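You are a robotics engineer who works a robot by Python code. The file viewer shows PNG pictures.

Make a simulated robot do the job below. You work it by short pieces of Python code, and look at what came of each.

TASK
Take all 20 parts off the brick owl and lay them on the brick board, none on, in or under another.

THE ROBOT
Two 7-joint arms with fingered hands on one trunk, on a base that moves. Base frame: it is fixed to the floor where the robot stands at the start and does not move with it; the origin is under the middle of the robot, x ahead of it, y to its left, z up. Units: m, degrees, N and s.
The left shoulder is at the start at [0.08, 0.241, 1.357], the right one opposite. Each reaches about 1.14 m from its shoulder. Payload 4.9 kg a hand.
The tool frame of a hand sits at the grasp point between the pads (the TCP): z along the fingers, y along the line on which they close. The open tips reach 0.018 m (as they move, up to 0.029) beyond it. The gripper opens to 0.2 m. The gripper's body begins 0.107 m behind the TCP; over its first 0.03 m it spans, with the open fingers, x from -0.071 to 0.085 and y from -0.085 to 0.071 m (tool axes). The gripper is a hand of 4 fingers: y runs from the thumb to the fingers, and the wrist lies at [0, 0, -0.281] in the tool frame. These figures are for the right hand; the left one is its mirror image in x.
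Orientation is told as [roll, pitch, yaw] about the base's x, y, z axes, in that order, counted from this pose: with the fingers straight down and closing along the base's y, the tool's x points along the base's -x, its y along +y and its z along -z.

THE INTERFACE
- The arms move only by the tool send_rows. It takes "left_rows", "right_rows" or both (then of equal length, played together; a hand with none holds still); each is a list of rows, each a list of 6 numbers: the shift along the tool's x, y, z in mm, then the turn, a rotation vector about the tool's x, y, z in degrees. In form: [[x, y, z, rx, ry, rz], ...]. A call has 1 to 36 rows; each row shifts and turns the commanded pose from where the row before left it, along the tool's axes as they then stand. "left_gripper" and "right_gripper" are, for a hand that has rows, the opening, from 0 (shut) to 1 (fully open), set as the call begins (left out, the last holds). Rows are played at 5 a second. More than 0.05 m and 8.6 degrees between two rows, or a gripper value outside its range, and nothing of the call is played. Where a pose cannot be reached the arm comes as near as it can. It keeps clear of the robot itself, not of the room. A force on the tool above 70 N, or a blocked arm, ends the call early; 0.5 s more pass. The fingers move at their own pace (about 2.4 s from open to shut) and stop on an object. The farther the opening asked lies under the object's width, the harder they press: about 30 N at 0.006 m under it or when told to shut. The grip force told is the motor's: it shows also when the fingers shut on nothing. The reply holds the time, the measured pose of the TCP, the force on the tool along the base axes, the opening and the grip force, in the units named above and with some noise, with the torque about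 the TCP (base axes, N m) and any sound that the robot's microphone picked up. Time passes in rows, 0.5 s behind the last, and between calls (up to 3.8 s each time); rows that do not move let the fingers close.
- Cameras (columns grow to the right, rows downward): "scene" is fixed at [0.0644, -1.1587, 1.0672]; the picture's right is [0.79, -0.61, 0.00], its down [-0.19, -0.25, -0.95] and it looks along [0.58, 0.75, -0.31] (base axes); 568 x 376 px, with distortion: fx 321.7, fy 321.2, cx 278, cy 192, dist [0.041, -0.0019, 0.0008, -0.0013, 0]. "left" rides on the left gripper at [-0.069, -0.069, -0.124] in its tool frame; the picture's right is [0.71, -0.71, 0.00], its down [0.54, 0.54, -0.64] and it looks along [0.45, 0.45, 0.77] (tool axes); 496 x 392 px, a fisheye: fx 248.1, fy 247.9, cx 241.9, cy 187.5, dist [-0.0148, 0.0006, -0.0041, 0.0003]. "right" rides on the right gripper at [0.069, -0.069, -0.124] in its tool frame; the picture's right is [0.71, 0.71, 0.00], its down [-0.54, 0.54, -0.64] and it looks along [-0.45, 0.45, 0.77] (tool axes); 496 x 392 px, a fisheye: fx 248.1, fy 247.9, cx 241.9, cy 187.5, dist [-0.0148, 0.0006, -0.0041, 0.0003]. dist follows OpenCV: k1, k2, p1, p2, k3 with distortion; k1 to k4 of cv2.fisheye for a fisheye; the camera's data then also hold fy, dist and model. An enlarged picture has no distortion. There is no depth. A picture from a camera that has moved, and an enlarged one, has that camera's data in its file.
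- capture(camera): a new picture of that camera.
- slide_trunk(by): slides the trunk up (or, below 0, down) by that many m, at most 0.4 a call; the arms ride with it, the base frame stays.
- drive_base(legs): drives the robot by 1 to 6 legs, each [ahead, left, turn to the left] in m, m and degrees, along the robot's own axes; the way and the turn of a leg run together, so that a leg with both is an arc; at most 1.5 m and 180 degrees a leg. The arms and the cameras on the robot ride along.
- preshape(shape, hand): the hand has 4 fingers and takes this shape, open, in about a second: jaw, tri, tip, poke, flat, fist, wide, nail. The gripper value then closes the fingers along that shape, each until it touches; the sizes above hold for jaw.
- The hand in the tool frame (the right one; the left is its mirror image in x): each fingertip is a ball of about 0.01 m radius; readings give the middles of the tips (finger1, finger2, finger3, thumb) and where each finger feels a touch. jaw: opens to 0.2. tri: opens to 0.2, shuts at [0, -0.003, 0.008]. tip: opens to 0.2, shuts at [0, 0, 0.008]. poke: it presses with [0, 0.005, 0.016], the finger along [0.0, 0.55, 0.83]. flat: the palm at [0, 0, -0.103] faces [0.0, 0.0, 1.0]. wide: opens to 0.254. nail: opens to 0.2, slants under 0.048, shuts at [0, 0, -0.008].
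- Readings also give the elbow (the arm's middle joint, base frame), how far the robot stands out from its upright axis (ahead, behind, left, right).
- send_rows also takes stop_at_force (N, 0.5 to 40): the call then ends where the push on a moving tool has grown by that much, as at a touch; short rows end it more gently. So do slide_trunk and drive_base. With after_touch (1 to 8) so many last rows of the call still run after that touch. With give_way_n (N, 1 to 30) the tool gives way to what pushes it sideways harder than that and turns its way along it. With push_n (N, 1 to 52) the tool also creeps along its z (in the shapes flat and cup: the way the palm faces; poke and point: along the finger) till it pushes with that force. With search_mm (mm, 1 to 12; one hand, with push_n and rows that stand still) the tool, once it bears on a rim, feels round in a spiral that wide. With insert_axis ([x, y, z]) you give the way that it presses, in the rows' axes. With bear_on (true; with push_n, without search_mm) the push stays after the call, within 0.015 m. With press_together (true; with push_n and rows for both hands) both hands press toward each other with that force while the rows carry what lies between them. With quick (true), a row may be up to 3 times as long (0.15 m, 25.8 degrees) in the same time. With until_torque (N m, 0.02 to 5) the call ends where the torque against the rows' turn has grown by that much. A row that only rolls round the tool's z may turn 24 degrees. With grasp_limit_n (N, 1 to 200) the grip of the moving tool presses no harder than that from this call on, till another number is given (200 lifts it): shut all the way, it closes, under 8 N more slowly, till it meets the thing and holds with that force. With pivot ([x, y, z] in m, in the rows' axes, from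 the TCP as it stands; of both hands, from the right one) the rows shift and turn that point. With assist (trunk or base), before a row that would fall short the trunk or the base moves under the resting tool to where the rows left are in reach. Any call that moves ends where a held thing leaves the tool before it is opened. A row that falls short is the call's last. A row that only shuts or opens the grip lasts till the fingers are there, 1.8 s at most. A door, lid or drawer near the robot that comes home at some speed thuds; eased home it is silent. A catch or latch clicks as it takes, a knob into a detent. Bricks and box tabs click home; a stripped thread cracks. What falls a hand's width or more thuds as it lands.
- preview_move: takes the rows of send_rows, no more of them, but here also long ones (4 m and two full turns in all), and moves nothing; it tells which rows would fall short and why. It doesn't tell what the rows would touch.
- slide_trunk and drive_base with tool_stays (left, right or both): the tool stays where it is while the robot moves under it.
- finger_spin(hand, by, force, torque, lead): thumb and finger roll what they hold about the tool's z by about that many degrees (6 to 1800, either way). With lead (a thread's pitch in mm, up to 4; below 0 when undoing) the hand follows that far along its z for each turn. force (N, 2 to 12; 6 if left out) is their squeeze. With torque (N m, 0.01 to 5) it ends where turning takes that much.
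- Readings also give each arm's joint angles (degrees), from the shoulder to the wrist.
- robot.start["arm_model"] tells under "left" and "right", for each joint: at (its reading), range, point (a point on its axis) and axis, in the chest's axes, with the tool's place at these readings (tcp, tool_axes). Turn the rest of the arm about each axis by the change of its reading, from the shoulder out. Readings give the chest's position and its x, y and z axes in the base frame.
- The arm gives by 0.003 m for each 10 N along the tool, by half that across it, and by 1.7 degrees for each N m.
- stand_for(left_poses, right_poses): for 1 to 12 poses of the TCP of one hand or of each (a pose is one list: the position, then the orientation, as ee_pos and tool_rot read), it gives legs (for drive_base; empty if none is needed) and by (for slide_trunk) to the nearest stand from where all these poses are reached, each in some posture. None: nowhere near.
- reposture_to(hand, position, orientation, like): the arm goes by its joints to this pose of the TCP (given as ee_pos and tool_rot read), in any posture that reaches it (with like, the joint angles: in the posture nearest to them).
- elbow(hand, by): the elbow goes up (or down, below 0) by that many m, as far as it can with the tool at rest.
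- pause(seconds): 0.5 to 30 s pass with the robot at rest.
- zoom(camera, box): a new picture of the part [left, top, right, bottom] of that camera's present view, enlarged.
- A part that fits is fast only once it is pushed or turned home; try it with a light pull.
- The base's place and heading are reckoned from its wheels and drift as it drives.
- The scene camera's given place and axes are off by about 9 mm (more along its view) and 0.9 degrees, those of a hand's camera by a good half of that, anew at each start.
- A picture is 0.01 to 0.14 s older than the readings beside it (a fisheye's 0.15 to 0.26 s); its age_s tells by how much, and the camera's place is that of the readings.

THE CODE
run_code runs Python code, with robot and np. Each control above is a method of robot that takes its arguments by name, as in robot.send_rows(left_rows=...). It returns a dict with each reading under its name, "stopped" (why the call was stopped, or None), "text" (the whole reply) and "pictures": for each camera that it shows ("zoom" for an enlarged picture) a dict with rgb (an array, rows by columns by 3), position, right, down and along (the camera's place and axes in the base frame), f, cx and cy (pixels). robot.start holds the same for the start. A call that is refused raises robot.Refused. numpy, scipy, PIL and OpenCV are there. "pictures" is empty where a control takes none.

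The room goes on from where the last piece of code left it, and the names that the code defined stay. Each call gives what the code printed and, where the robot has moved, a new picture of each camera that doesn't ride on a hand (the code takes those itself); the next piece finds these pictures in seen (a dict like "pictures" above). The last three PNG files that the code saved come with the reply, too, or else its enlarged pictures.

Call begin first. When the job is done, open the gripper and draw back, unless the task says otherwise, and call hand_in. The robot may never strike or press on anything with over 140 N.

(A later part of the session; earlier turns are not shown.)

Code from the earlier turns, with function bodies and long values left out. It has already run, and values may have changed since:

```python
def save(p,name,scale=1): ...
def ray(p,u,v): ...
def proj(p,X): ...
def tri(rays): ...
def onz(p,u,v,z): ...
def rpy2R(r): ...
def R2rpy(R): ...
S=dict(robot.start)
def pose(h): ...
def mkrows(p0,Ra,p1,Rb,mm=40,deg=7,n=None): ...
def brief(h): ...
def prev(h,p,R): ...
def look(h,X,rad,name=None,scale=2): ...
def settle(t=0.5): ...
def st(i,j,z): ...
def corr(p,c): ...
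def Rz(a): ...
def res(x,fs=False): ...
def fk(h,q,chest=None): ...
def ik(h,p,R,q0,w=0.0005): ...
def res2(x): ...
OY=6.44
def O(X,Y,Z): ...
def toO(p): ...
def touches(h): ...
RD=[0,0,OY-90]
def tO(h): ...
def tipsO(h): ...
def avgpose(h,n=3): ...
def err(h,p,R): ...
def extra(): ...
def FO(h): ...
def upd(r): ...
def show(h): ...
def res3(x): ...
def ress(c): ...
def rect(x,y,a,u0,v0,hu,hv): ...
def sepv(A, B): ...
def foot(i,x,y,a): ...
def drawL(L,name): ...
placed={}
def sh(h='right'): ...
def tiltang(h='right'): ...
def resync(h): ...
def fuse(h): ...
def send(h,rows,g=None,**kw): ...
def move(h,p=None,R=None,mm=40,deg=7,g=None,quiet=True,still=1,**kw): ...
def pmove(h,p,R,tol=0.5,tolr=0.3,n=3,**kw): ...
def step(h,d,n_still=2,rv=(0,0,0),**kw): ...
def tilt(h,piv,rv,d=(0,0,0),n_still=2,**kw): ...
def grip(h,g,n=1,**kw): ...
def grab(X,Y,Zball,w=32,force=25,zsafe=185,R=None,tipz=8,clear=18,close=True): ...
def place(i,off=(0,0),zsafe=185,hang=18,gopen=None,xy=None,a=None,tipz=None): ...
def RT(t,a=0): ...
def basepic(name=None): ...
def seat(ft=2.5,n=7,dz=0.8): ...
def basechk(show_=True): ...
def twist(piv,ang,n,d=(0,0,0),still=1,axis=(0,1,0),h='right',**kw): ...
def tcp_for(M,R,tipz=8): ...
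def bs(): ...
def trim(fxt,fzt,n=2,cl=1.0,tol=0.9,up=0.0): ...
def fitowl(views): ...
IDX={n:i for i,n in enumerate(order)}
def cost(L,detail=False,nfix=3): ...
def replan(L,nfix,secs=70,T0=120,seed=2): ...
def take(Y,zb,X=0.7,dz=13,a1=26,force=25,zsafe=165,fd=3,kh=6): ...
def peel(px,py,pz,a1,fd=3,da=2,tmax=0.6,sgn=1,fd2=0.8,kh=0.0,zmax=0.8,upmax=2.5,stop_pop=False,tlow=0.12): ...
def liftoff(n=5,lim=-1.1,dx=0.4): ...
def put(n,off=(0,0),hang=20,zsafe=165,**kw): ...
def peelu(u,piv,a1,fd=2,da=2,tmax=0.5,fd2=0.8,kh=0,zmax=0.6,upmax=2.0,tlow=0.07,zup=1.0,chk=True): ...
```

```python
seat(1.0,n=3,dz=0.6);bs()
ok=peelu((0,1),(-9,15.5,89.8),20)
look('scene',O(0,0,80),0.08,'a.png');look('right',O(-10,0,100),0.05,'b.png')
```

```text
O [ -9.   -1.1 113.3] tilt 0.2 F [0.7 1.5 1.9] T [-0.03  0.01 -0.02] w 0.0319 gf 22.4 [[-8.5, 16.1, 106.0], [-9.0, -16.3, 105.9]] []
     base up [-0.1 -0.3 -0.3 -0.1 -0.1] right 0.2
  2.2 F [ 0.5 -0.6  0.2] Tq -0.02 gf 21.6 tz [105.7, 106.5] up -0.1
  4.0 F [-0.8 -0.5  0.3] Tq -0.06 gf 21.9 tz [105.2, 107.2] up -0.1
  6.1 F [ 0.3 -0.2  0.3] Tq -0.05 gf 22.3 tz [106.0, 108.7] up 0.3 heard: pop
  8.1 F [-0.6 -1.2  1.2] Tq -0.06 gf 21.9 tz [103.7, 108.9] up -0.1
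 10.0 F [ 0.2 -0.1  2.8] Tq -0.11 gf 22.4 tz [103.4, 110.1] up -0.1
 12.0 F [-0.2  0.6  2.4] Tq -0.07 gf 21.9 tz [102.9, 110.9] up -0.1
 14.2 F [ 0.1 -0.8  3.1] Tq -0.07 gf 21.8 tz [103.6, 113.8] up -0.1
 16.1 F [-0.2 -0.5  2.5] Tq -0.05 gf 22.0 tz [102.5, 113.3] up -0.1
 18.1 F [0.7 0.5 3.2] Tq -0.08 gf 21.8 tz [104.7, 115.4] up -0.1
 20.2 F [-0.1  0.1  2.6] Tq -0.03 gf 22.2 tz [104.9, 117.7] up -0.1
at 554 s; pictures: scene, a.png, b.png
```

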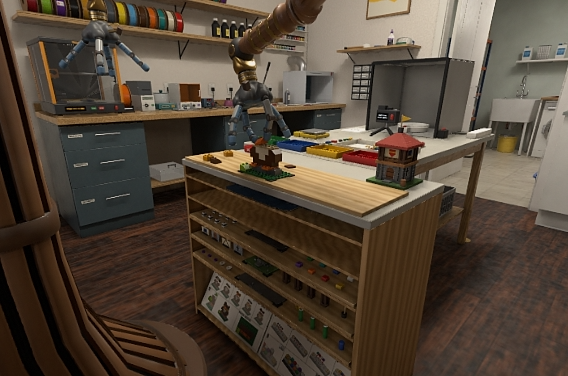

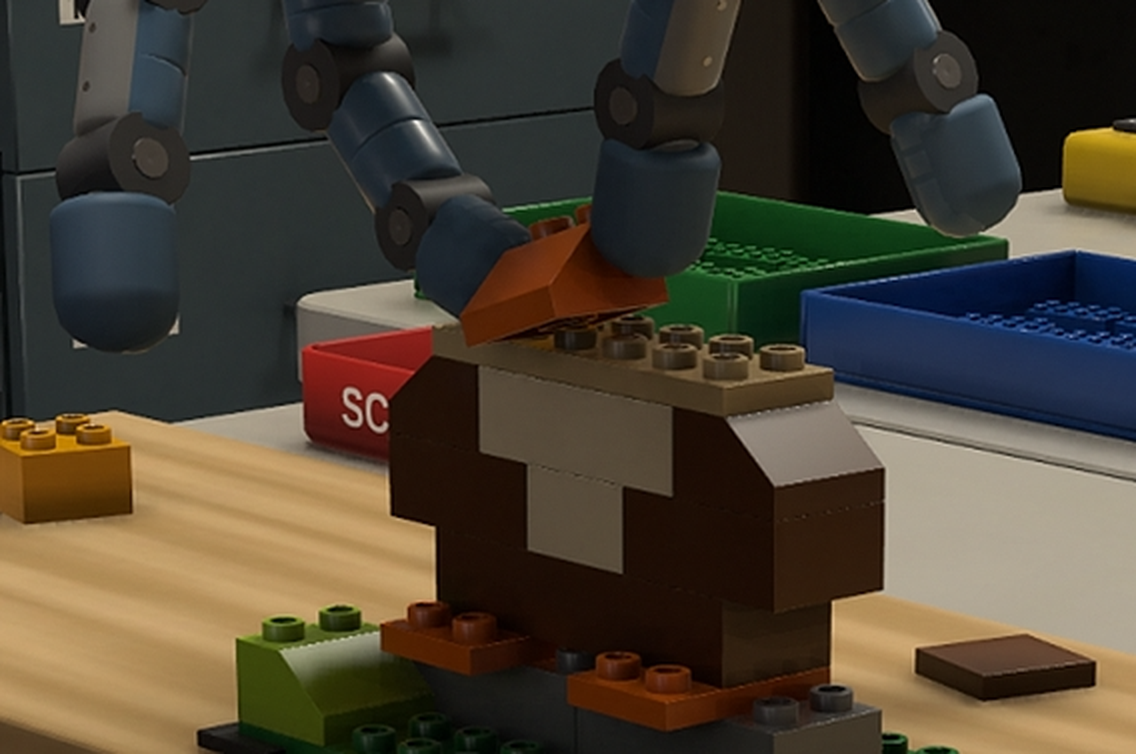

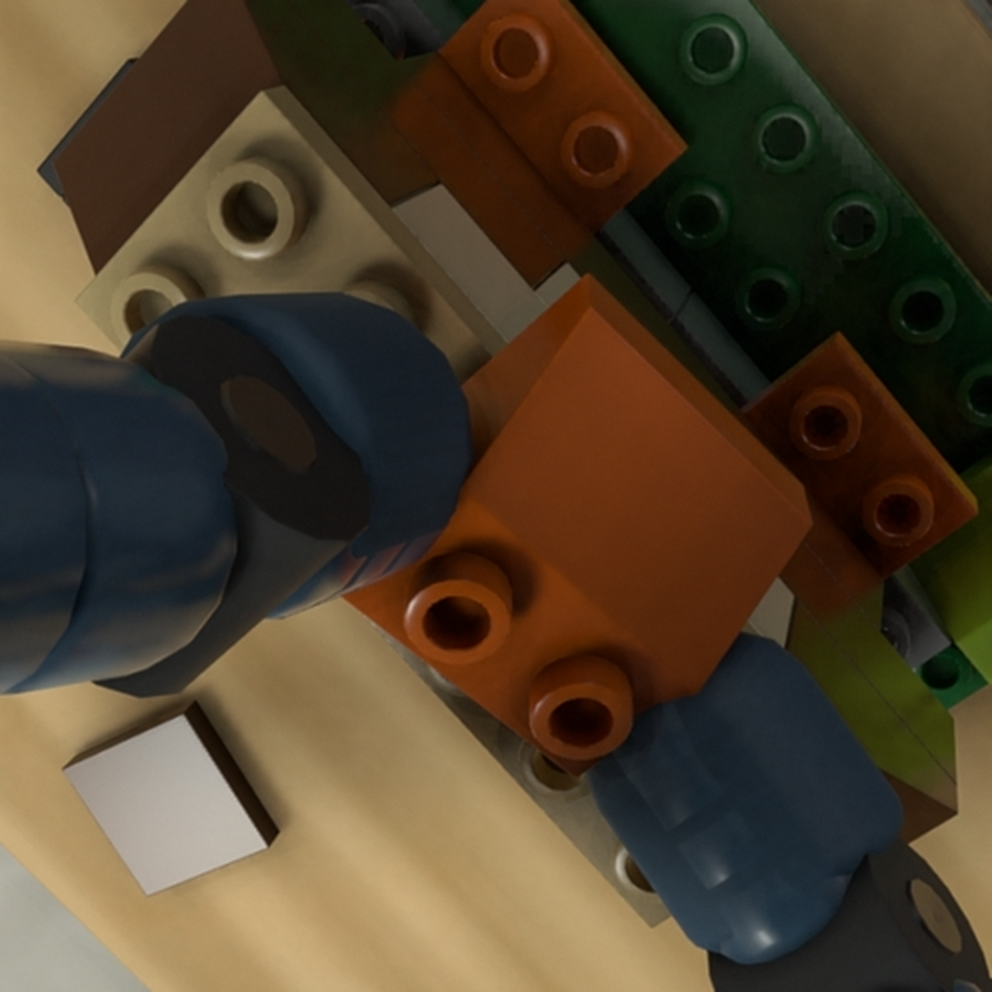

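```python
peelu((0,1),(-9,22,93),24)
if liftoff(5,dx=0): put('beak',(0,7),hang=23,zsafe=150)
look('scene',O(0,0,60),0.1,'a.png')
```

```text
22.2 F [-0.3  0.8  1.7] Tq -0.05 gf 21.5 tz [107.4, 119.2] up -0.1
 24.2 F [0.  0.1 1.6] Tq -0.05 gf 21.4 tz [107.3, 119.7] up -0.1
lift [(0.7, -0.1), (0.2, -0.1), (-0.1, -0.1), (-0.1, -0.1), (-0.1, -0.1)]
O [ -26.7 -237.9   16.3] tilt 0.0 F [-0.4 -0.2  0.9] T [-0.04 -0.01  0.01] w 0.031 gf 22.1 [[-26.8, -221.6, 9.5], [-26.4, -252.6, 9.5]] ['stopped in row 6 (right hand): the force on the tool changed']
0.0491 []
at 573 s; pictures: scene, c.png, a.png
```

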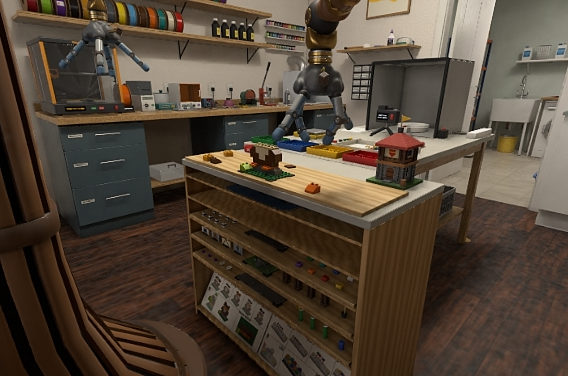

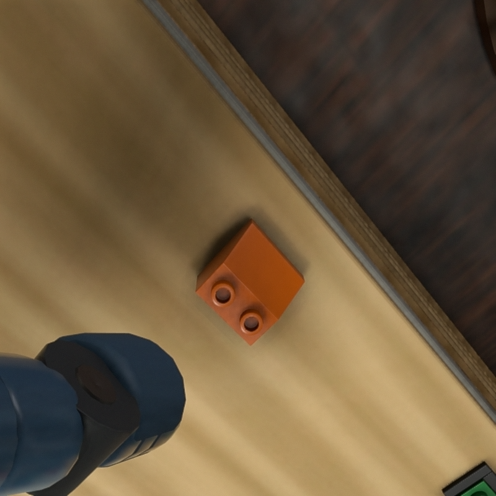

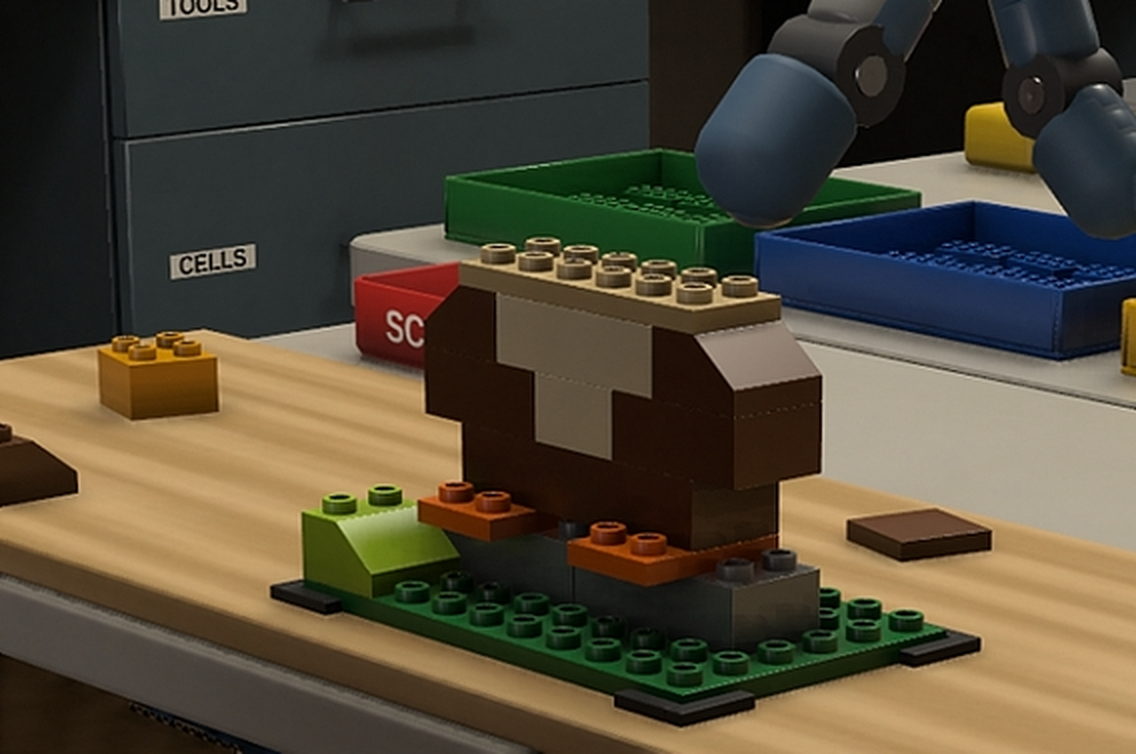

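```python
move('right',O(0,0,170),RD,still=2)
upd(robot.preshape(shape='nail',hand='right'));grip('right',0.22,8);print(S['right_grip_width'],S['right_fingertips'])
pmove('right',O(0,0,125),RD);pmove('right',O(0,0,115),RD)
r=move('right',O(0,0,88.5),RD,mm=5,stop_at_force=2.5,still=2);sh();assert not r['stopped']
pmove('right',O(0,0,88.5),RD,tol=0.4,n=2)
grip('right',0,1,grasp_limit_n=6);step('right',[0,0,0],4);sh();print(tipsO('right'),S['right_fingertips'],S.get('right_touch'));bs()
look('scene',O(0,0,85),0.055,'a.png');look('right',O(0,0,88),0.04,'b.png')
```

```text
0.044 [[0.1439, 0.0002, -0.0116], [-0.0003, 0.0321, -0.0082], [-0.146, 0.0003, -0.0135], [0.0004, -0.0324, -0.0075]]
O [-0.7 -0.6 90.1] tilt 0.0 F [ 0.1  0.7 -0. ] T [-0.01 -0.01 -0.06] w 0.044 gf 0.0 [] []
O [-0.5 -0.6 90.1] tilt 0.1 F [ 0.5 -1.4  1.1] T [-0.01 -0.04  0.02] w 0.0242 gf 5.9 [[15.6, 1.0, 89.6], [-16.9, -2.6, 89.2]] []
[[-0.6, 123.0, 86.3], [20.8, -1.1, 97.5], [-0.8, -116.2, 82.6], [-22.7, -0.6, 97.7]] [[0.1236, 0.0, 0.0038], [-0.0005, 0.0213, -0.0074], [-0.1156, -0.0004, 0.0075], [0.0, -0.0222, -0.0076]] [None, [0.0016, 0.0161, 0.0005], None, [-0.002, -0.0164, 0.0009]]
     base up [-0.1 -0.3 -0.3 -0.3 -0.1] right 0.1
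at 590 s; pictures: scene, a.png, b.png
```

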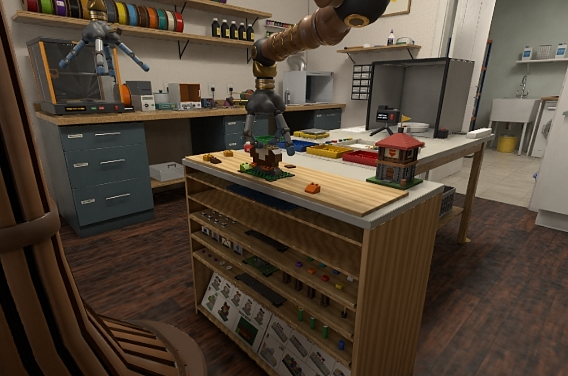

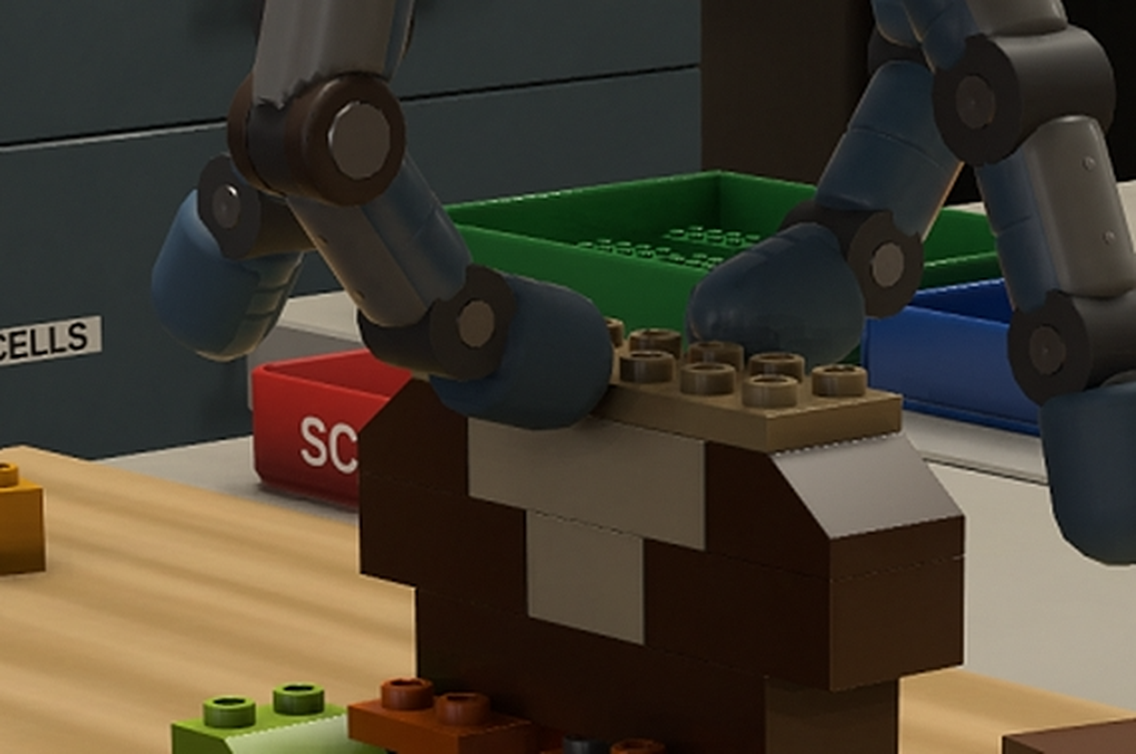

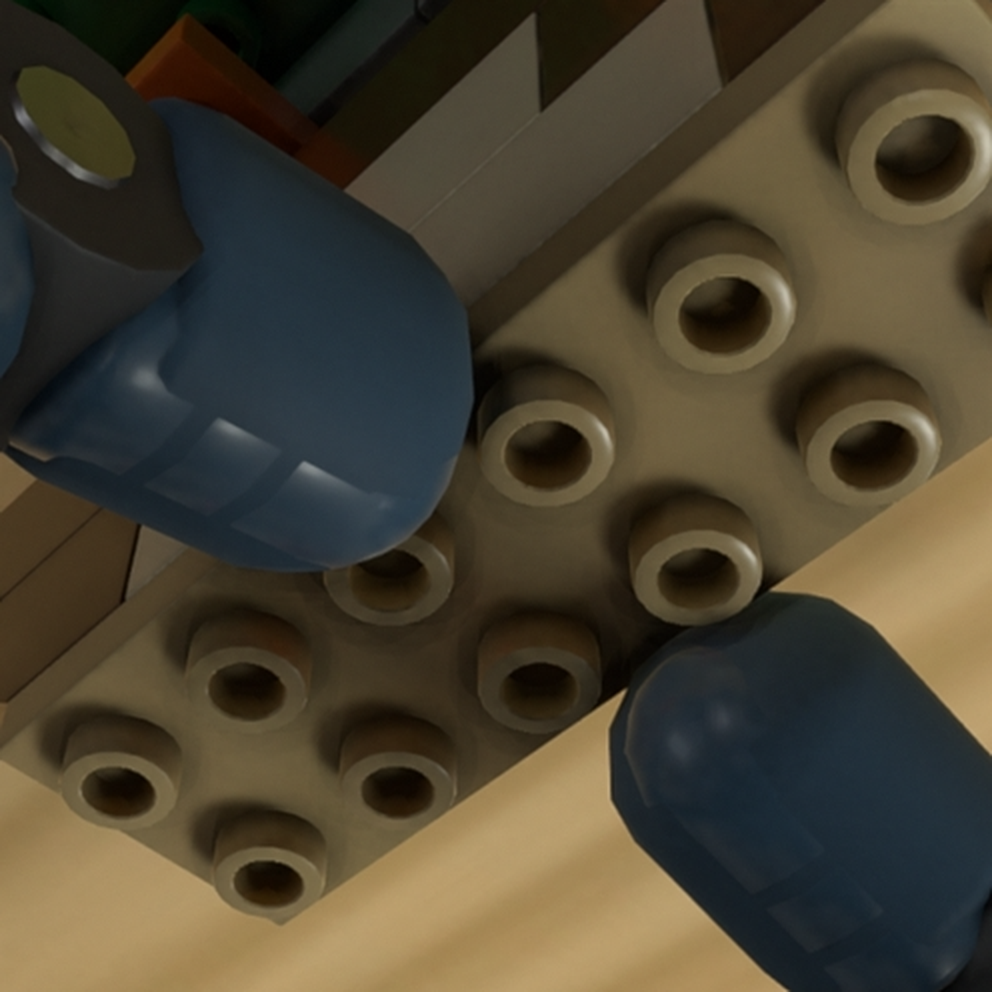

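```python
grip('right',0.21,5)
move('right',O(0,0,85.3),RD,mm=2,still=2)
grip('right',0,1,grasp_limit_n=6);step('right',[0,0,0],4);sh();print(tipsO('right'),S['right_fingertips'],S.get('right_touch'));bs()
look('scene',O(0,0,85),0.055,'a.png')
grip('right',0.21,5);move('right',O(0,0,130),RD,mm=8)
```

```text
O [ 1.2  0.2 85.1] tilt 0.1 F [ 0.9 -0.   1.8] T [0.   0.   0.02] w 0.0275 gf 5.4 [[17.6, 0.4, 89.0], [-15.5, 0.2, 90.8]] []
[[1.2, 124.7, 82.9], [23.5, 0.7, 93.1], [1.5, -124.3, 82.8], [-21.7, 0.2, 93.8]] [[0.1245, 0.0001, 0.0022], [0.0005, 0.0223, -0.008], [-0.1245, 0.0002, 0.0023], [0.0, -0.0229, -0.0087]] [None, [0.0002, 0.0164, -0.0039], None, [0.0, -0.0167, -0.0057]]
     base up [-0.1 -0.3 -0.3 -0.3 -0.1] right 0.0
at 599 s; pictures: scene, a.png
```

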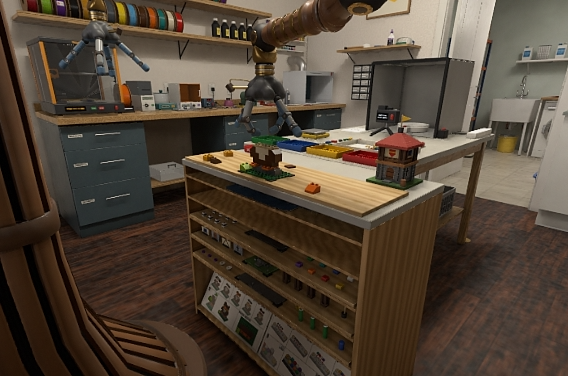

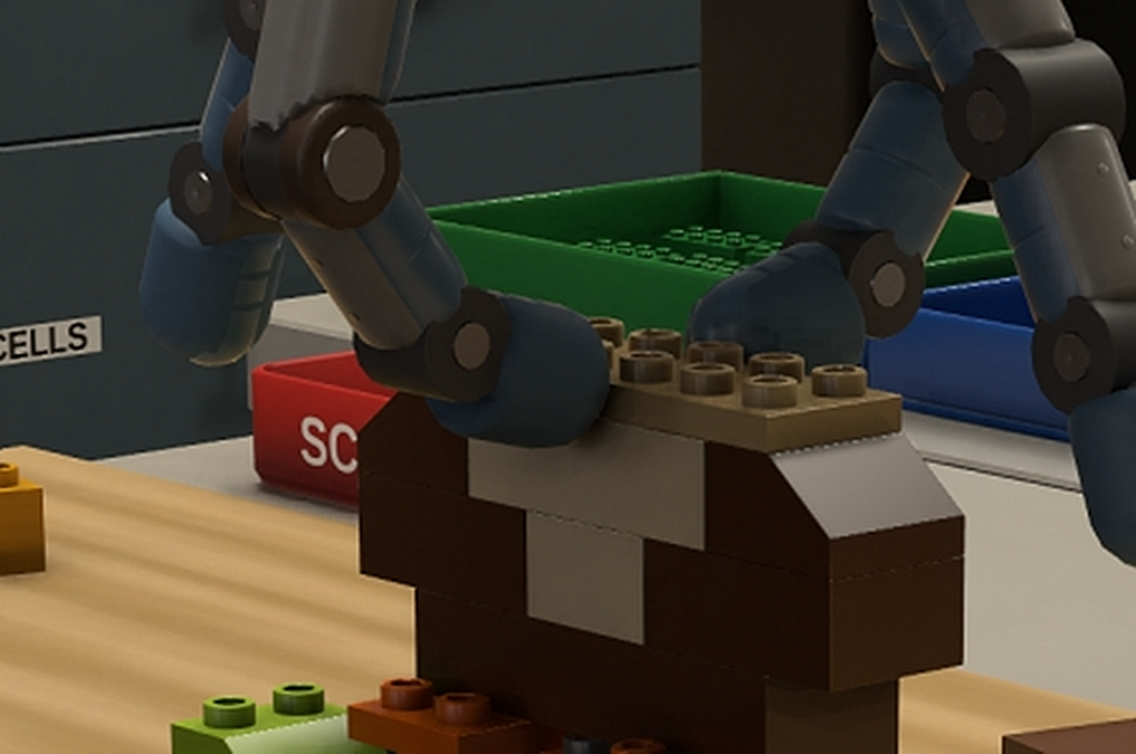

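```python
move('right',O(0,0,175),RD,still=2)
upd(robot.preshape(shape='tip',hand='right'));grip('right',0.25,8)
R=RT(-9);M=(0.2,0,87.3)
pmove('right',tcp_for((0.2,0,130),R),R);pmove('right',tcp_for((0.2,0,118),R),R)
r=move('right',tcp_for(M,R),R,mm=6,stop_at_force=3,still=2);assert not r['stopped']
pmove('right',tcp_for(M,R),R,n=2,tol=0.4);print(tipsO('right'))
grip('right',0,1,grasp_limit_n=30);step('right',[0,0,0],4);sh();bs()
seat(2.0,dz=0.6);bs()
look('scene',O(0,0,80),0.055,'a.png');look('right',O(0,0,88),0.04,'b.png')
```

```text
[[-1.0, 146.6, 108.4], [35.9, 1.1, 93.4], [-2.3, -145.1, 107.6], [-33.0, 0.3, 81.8]]
O [ 0.3  1.  95.5] tilt -9.3 F [ 0.1  0.  -0.1] T [ 0.03 -0.02 -0.03] w 0.0286 gf 29.9 [[16.5, 1.0, 90.3], [-14.7, 1.0, 84.8]] []
     base up [-0.1 -0.3 -0.3 -0.3 -0.1] right 0.0
O [-0.   0.9 94.6] tilt -9.2 F [1.1 0.9 2.3] T [ 0.04  0.05 -0.02] w 0.0286 gf 30.3 [[17.0, 0.7, 90.7], [-15.3, 0.9, 84.1]] []
     base up [-0.1 -0.3 -0.3  0.1  0.4] right 0.0
at 615 s; pictures: scene, a.png, b.png
```

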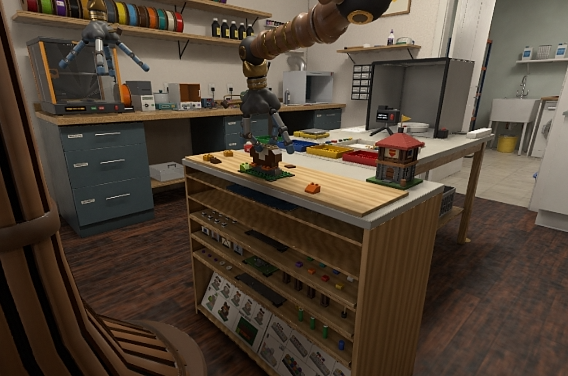

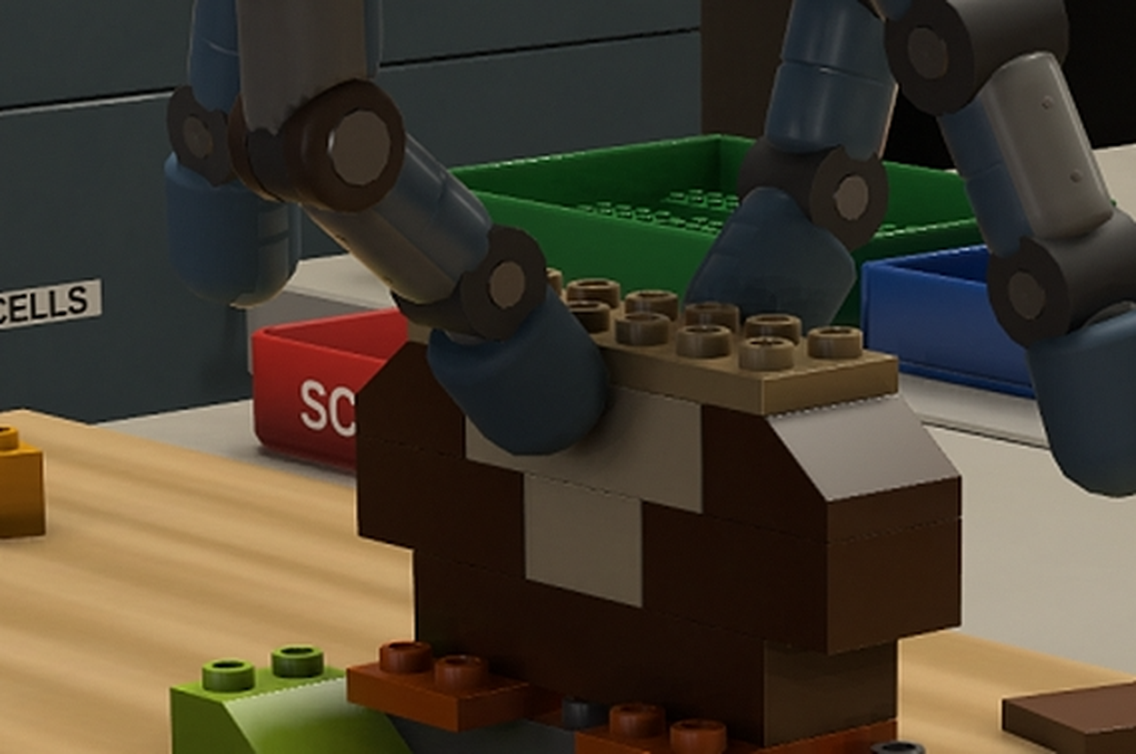

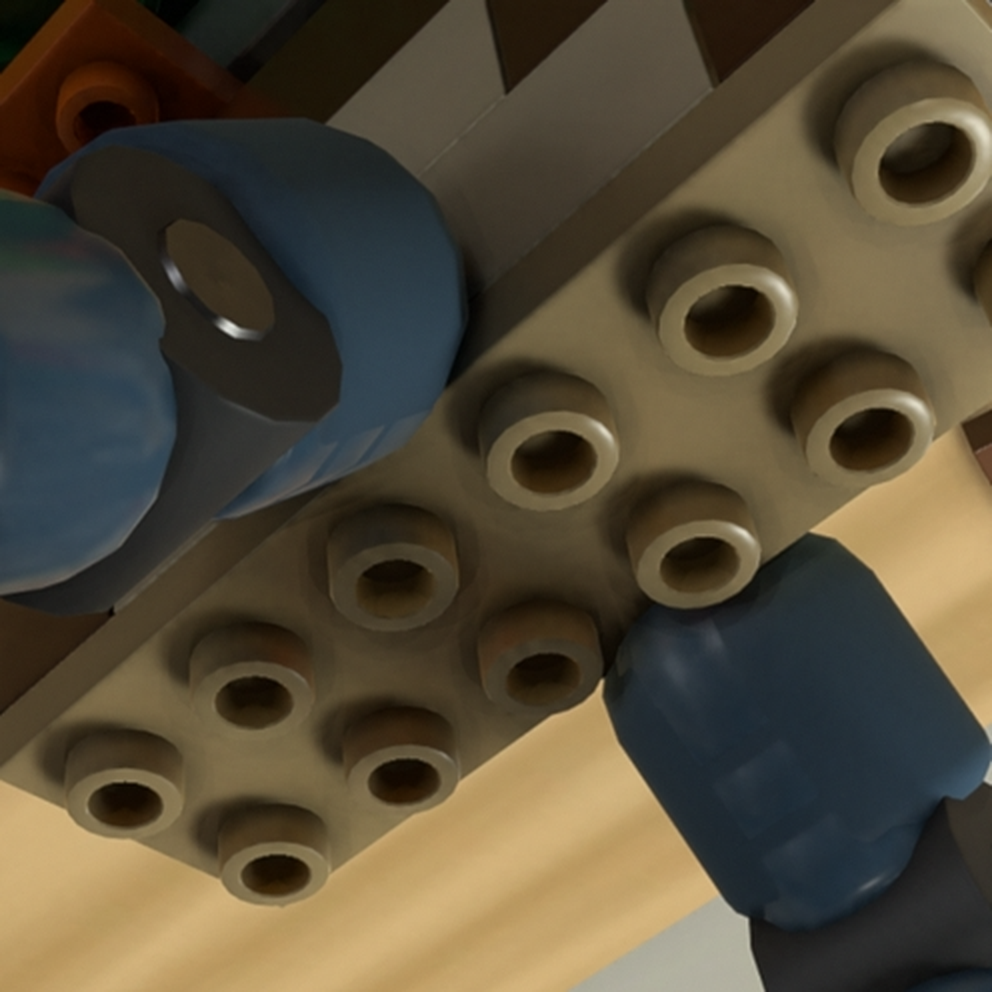

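```python
def load(piv,kh,fd,tmax,da=2.5,nmax=12,zs=None,tipmin=None,tipmax=None):
    for i in range(nmax):
        f,t=FO('right');tq=max(-t[1],0)+0.05
        twist(piv,da,1,d=(float(np.clip(0.3*(f[0]-kh*tq),-.9,.6)),float(np.clip(0.2*f[1],-.4,.4)),float(np.clip((f[2]-fd)*0.25,-0.7,0.4))),still=2)
        o,_=basechk(False);f,t=FO('right');tt=[x for x in (tO('right') or []) if x]
        print('%5.1f'%tiltang(),'F',f,'Ty',t[1],'gf',S['right_grasp_force'],'tz',[x[2] for x in tt],'up',o[[0,2,4],1].round(1),*extra())
        if extra() or abs(t[1])>tmax or o[:,1].max()>1.8 or S['right_grasp_force']<20 or len(tt)<2: break
        if tipmin and tt[0][2]<tipmin or tipmax and tt[1][2]>tipmax: break
load((0,0,87),11,2.5,0.72,tipmin=82.5,tipmax=92)
look('scene',O(0,0,55),0.08,'a.png');look('right',O(0,0,88),0.04,'b.png')
```

```text
-6.5 F [ 1.4 -1.1  1.5] Ty 0.02 gf 30.5 tz [89.0, 84.0] up [-0.1 -0.3 -0. ]
 -4.0 F [ 1.7 -0.   0.3] Ty -0.09 gf 30.0 tz [87.0, 84.3] up [-0.3 -0.3 -0.1]
 -1.8 F [2.  0.2 2.3] Ty -0.12 gf 30.7 tz [88.4, 85.6] up [-0.3 -0.3 -0.1]
  0.8 F [ 2.9 -0.5  2.7] Ty -0.19 gf 30.7 tz [86.8, 85.4] up [-0.3 -0.3 -0.1]
  3.0 F [4.9 0.4 2.2] Ty -0.32 gf 29.7 tz [86.0, 87.0] up [-0.1 -0.1 -0. ]
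  5.3 F [ 4.8 -0.2  2.2] Ty -0.29 gf 29.7 tz [85.4, 87.2] up [-0.1 -0.3 -0.1]
  7.5 F [ 3.2 -1.1  1.8] Ty -0.4 gf 30.5 tz [85.0, 88.2] up [-0.1 -0.1 -0.1]
 10.3 F [4.4 0.2 1.8] Ty -0.39 gf 30.4 tz [85.5, 90.4] up [-0.1 -0.1 -0.3]
 12.2 F [4.3 0.9 2.5] Ty -0.51 gf 30.1 tz [84.2, 90.0] up [-0.1 -0.3 -0.3] heard: pop
at 622 s; pictures: scene, a.png, b.png
```

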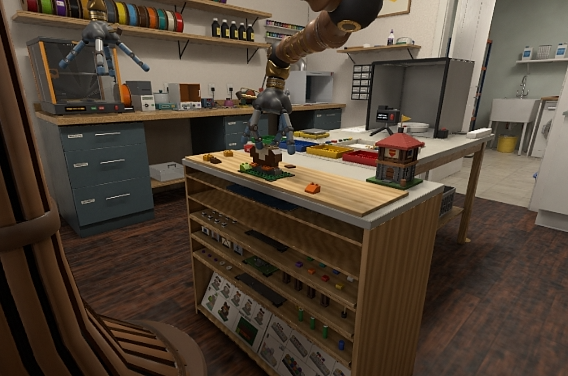

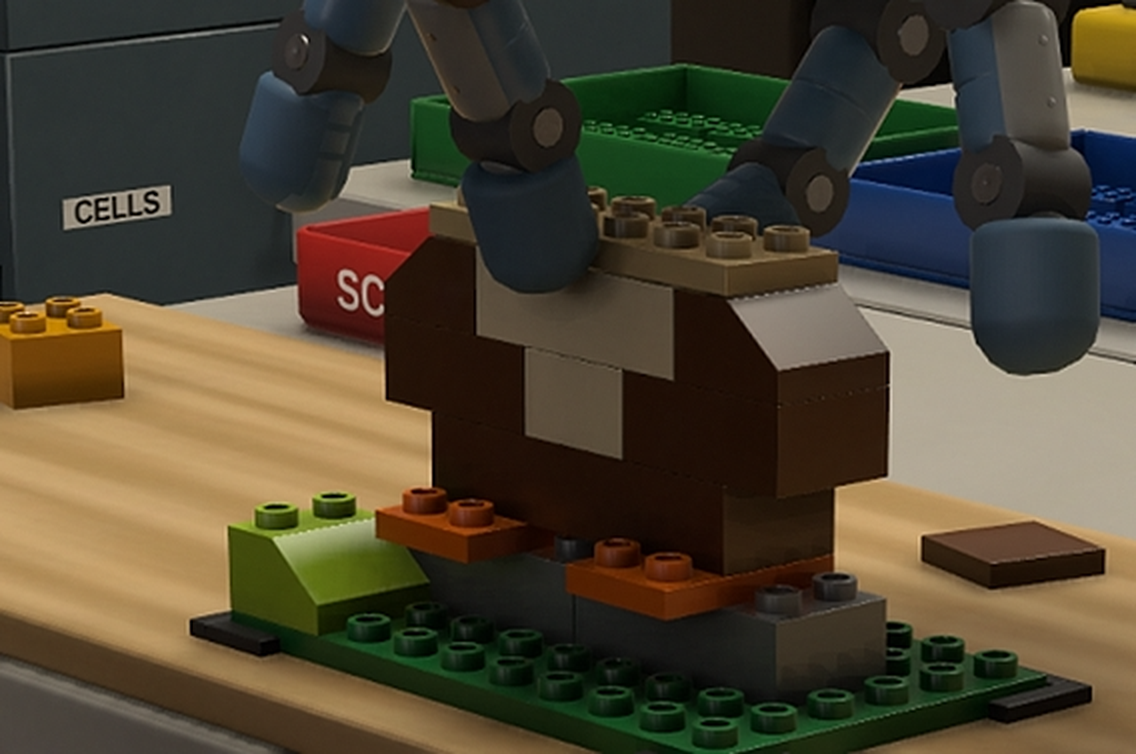

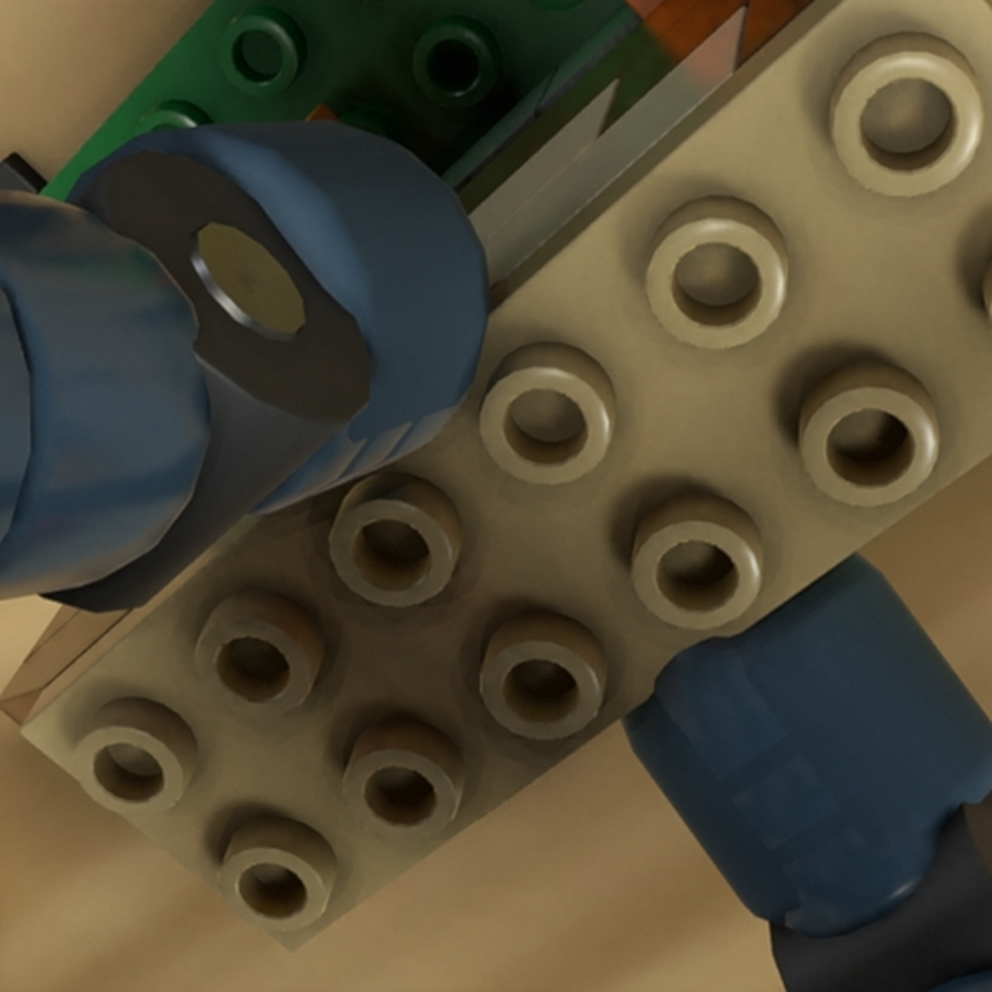

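```python
def load2(piv,kh,fd,n,da=1.5,zdn=0.3,zup=0.5):
    for i in range(n):
        f,t=FO('right');tq=max(-t[1],0)
        twist(piv,da,1,d=(float(np.clip(0.3*(f[0]-kh*tq),-.6,.6)),float(np.clip(0.2*f[1],-.4,.4)),float(np.clip((f[2]-fd)*0.25,-zdn,zup))),still=2)
        o,_=basechk(False);f,t=FO('right');tt=[x for x in (tO('right') or []) if x]
        print('%5.1f'%tiltang(),'F',f,'Ty',t[1],'gf',S['right_grasp_force'],'w',S['right_grip_width'],'t',[(x[0],x[2]) for x in tt],'up',o[[0,2,4],1].round(1),*extra())
        if abs(t[1])>0.75 or o[:,1].max()>1.8 or S['right_grasp_force']<20 or len(tt)<2: break
load2((16,0,84),10,1.5,3)
look('scene',O(0,0,55),0.08,'a.png');look('right',O(0,0,88),0.04,'b.png')
```

```text
13.8 F [4.5 0.2 1.7] Ty -0.54 gf 29.5 w 0.0294 t [(17.3, 82.4), (-14.1, 92.1)] up [-0.1 -0.3 -0.3]
 16.0 F [ 4.5 -1.9  8.2] Ty -0.08 gf 29.9 w 0.0287 t [(14.2, 83.7), (-13.0, 91.1)] up [-0.1 -0.1 -0.1] heard: pop, pop
 17.8 F [ 5.  -1.   7.1] Ty -0.08 gf 30.1 w 0.0279 t [(13.8, 84.2), (-12.2, 94.3)] up [-0.1 -0.1  0.7]
at 625 s; pictures: scene, a.png, b.png
```

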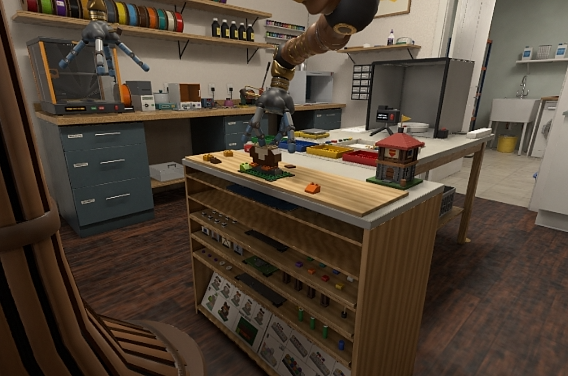

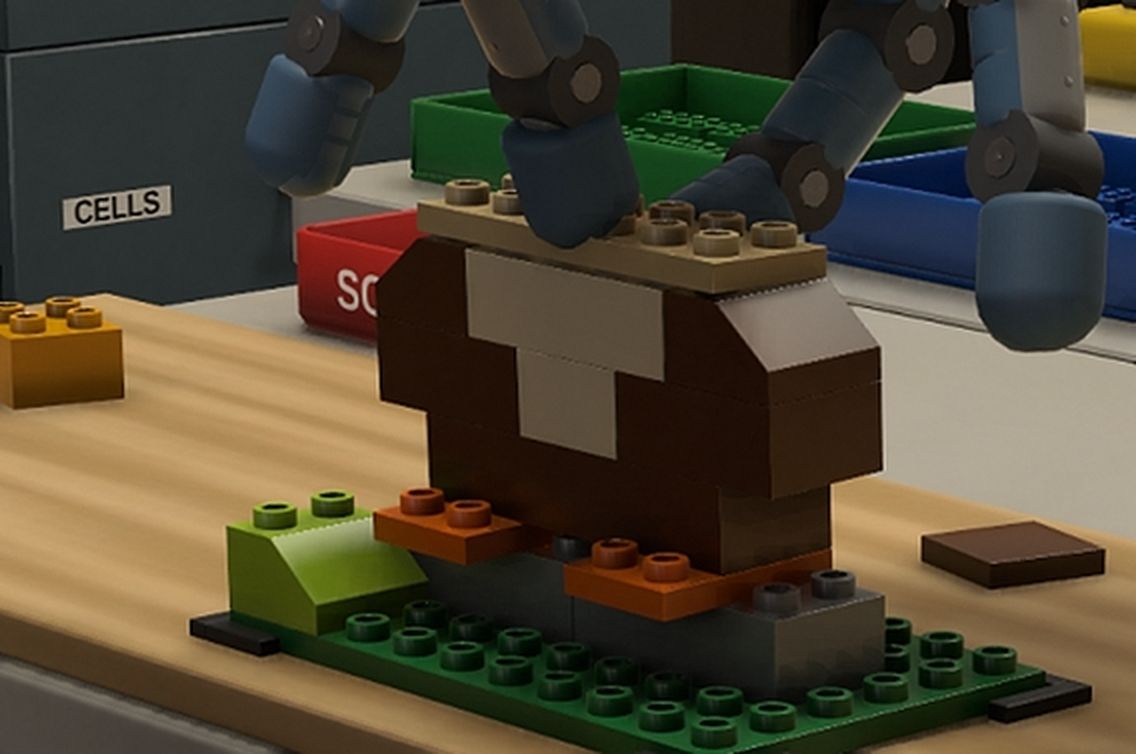

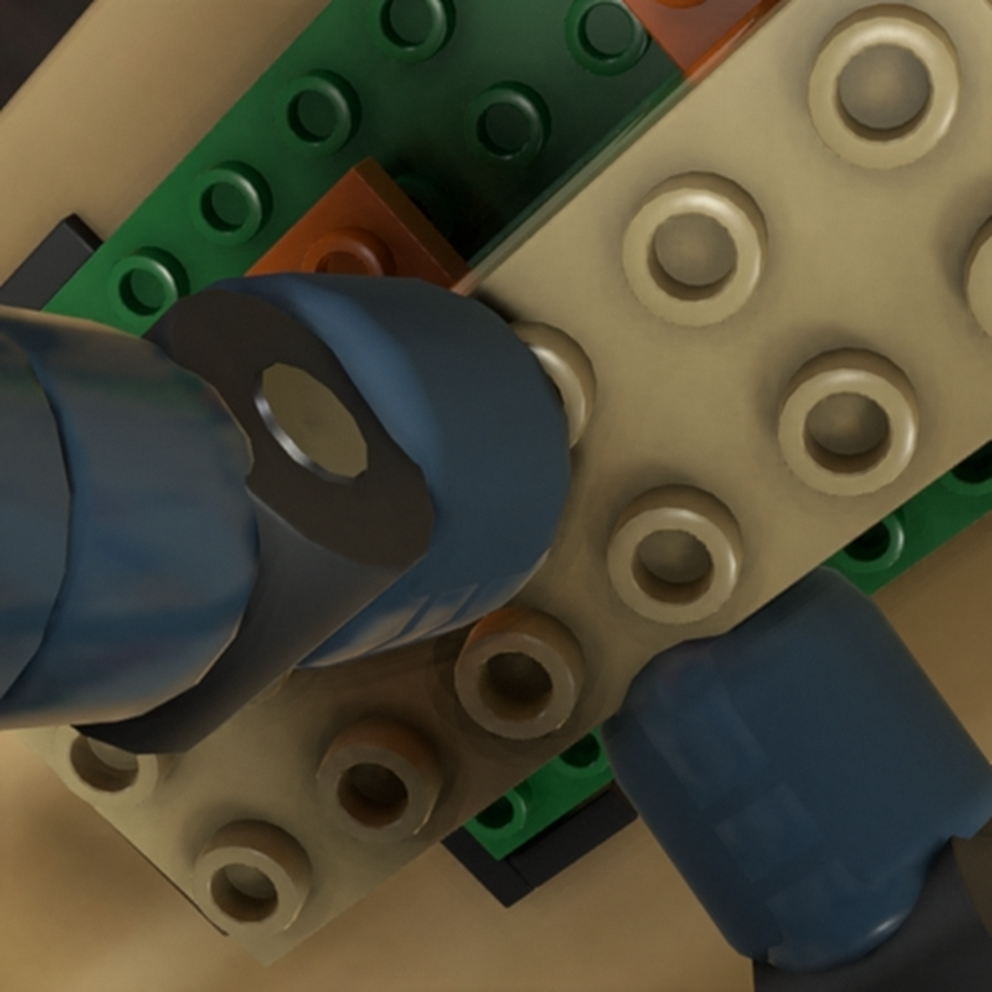

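```python
step('right',[1.0,0,2.0],1,g=0.24);grip('right',0.24,5);bs()
resync('right');R=RT(-9.5);M=(0.0,0,86.2)
pmove('right',tcp_for((0,0,112),R),R,mm=6,deg=5);pmove('right',tcp_for((0,0,106),R),R);pmove('right',tcp_for((0,0,102),R),R)
look('scene',O(0,0,80),0.055,'a.png')
r=move('right',tcp_for(M,R),R,mm=6,stop_at_force=3,still=2);assert not r['stopped']
pmove('right',tcp_for(M,R),R,n=2,tol=0.4);print(tipsO('right'))
grip('right',0,1,grasp_limit_n=30);step('right',[0,0,0],4);sh();bs()
seat(1.5,dz=0.6);bs()
look('scene',O(0,0,80),0.055,'b.png')
```

```text
base up [-0. -0. -0. -0. -0.] right 0.3
[[-5.5, 145.3, 106.9], [31.8, -0.5, 91.1], [-3.5, -147.6, 106.5], [-34.9, -0.9, 80.4]]
O [-1.  -0.3 92.9] tilt -9.6 F [-0.2  0.1  0.1] T [ 0.02 -0.02  0.03] w 0.0281 gf 29.7 [[12.0, -0.4, 87.8], [-19.6, -1.1, 81.7]] []
     base up [0.7 0.8 0.9 1.2 1.4] right 1.0
O [-1.7 -0.3 92.9] tilt -9.6 F [ 0.1 -0.4  2.2] T [-0.01  0.08 -0.01] w 0.0281 gf 30.1 [[11.6, -0.2, 88.3], [-19.9, -0.3, 81.7]] []
     base up [-0.1 -0.1 -0.  -0.  -0. ] right 0.5
at 641 s; pictures: scene, a.png, b.png
```

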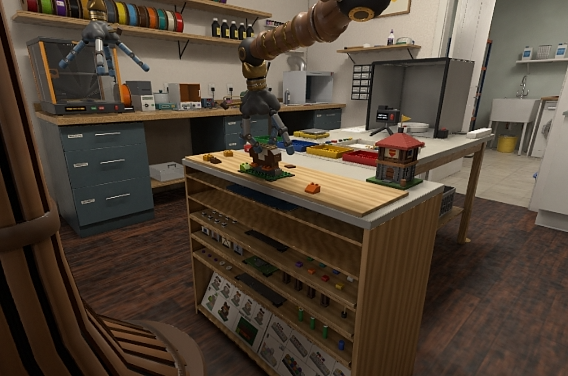

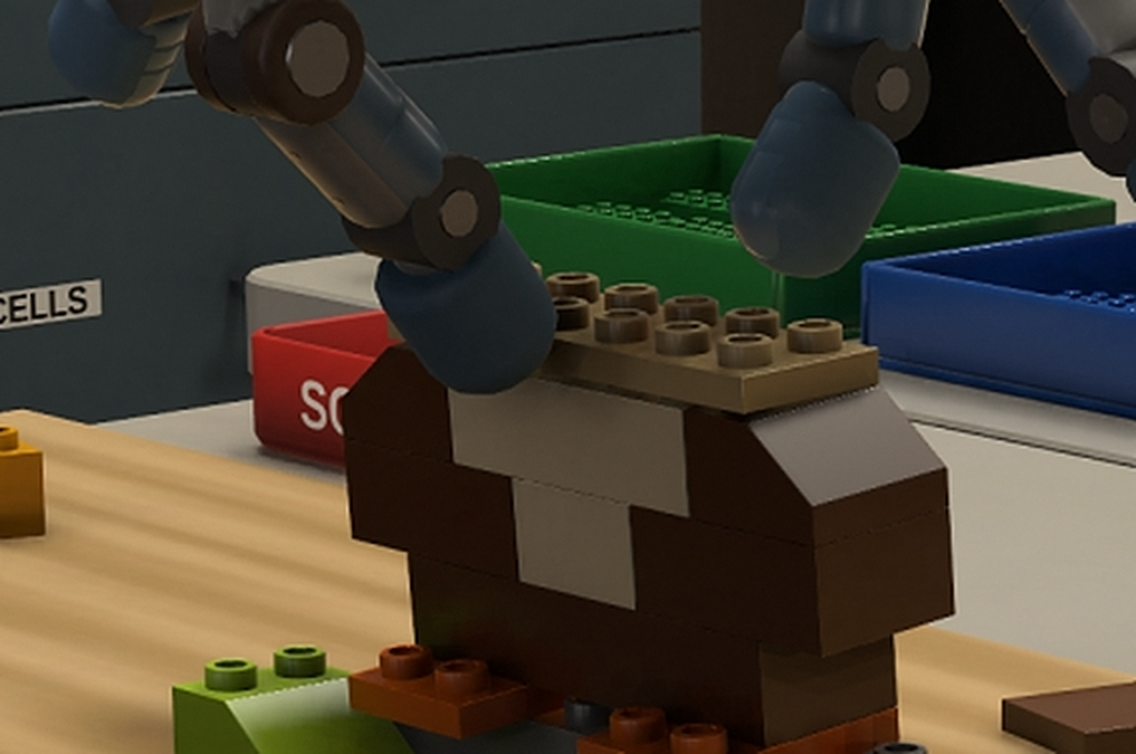

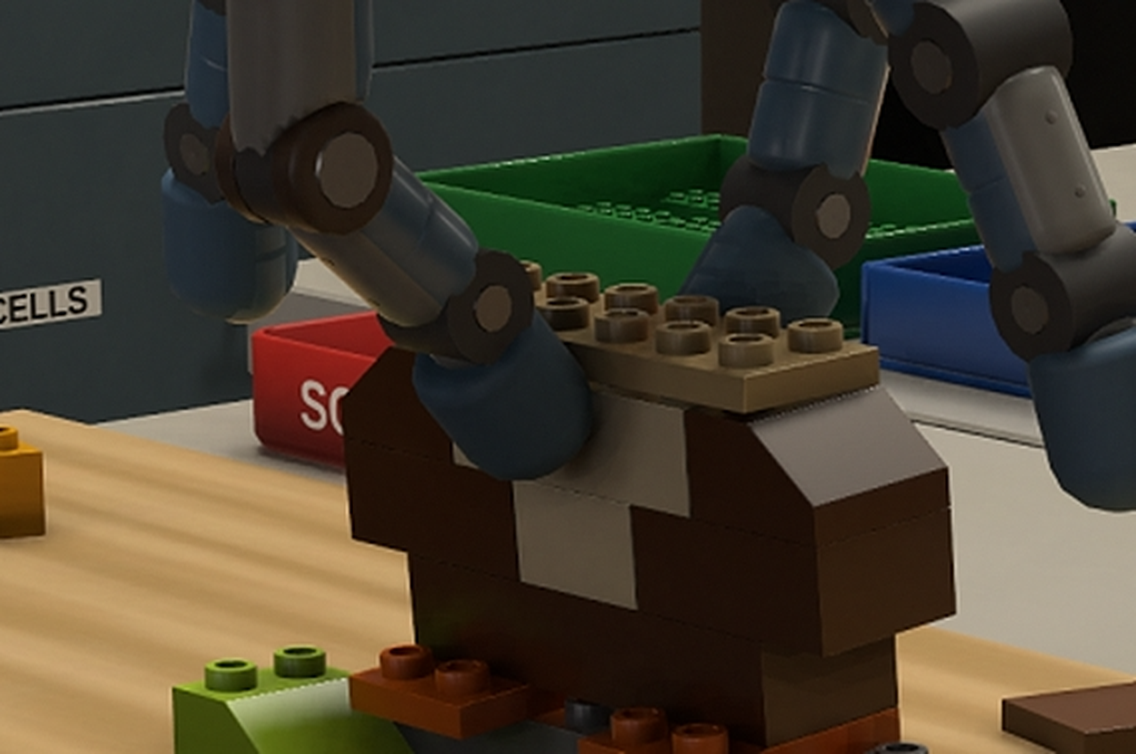

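```python
grip('right',0.24,5);move('right',tcp_for((-2,0,125),R),R,mm=6);move('right',O(0,0,170),RD,still=2)
look('scene',O(0,0,40),0.075,'a.png')
move('right',O(60,-30,150),[0,0,OY+70],still=3);look('right',O(0,0,40),0.085,'b.png')
```

```text
at 651 s; pictures: scene, a.png, b.png
```

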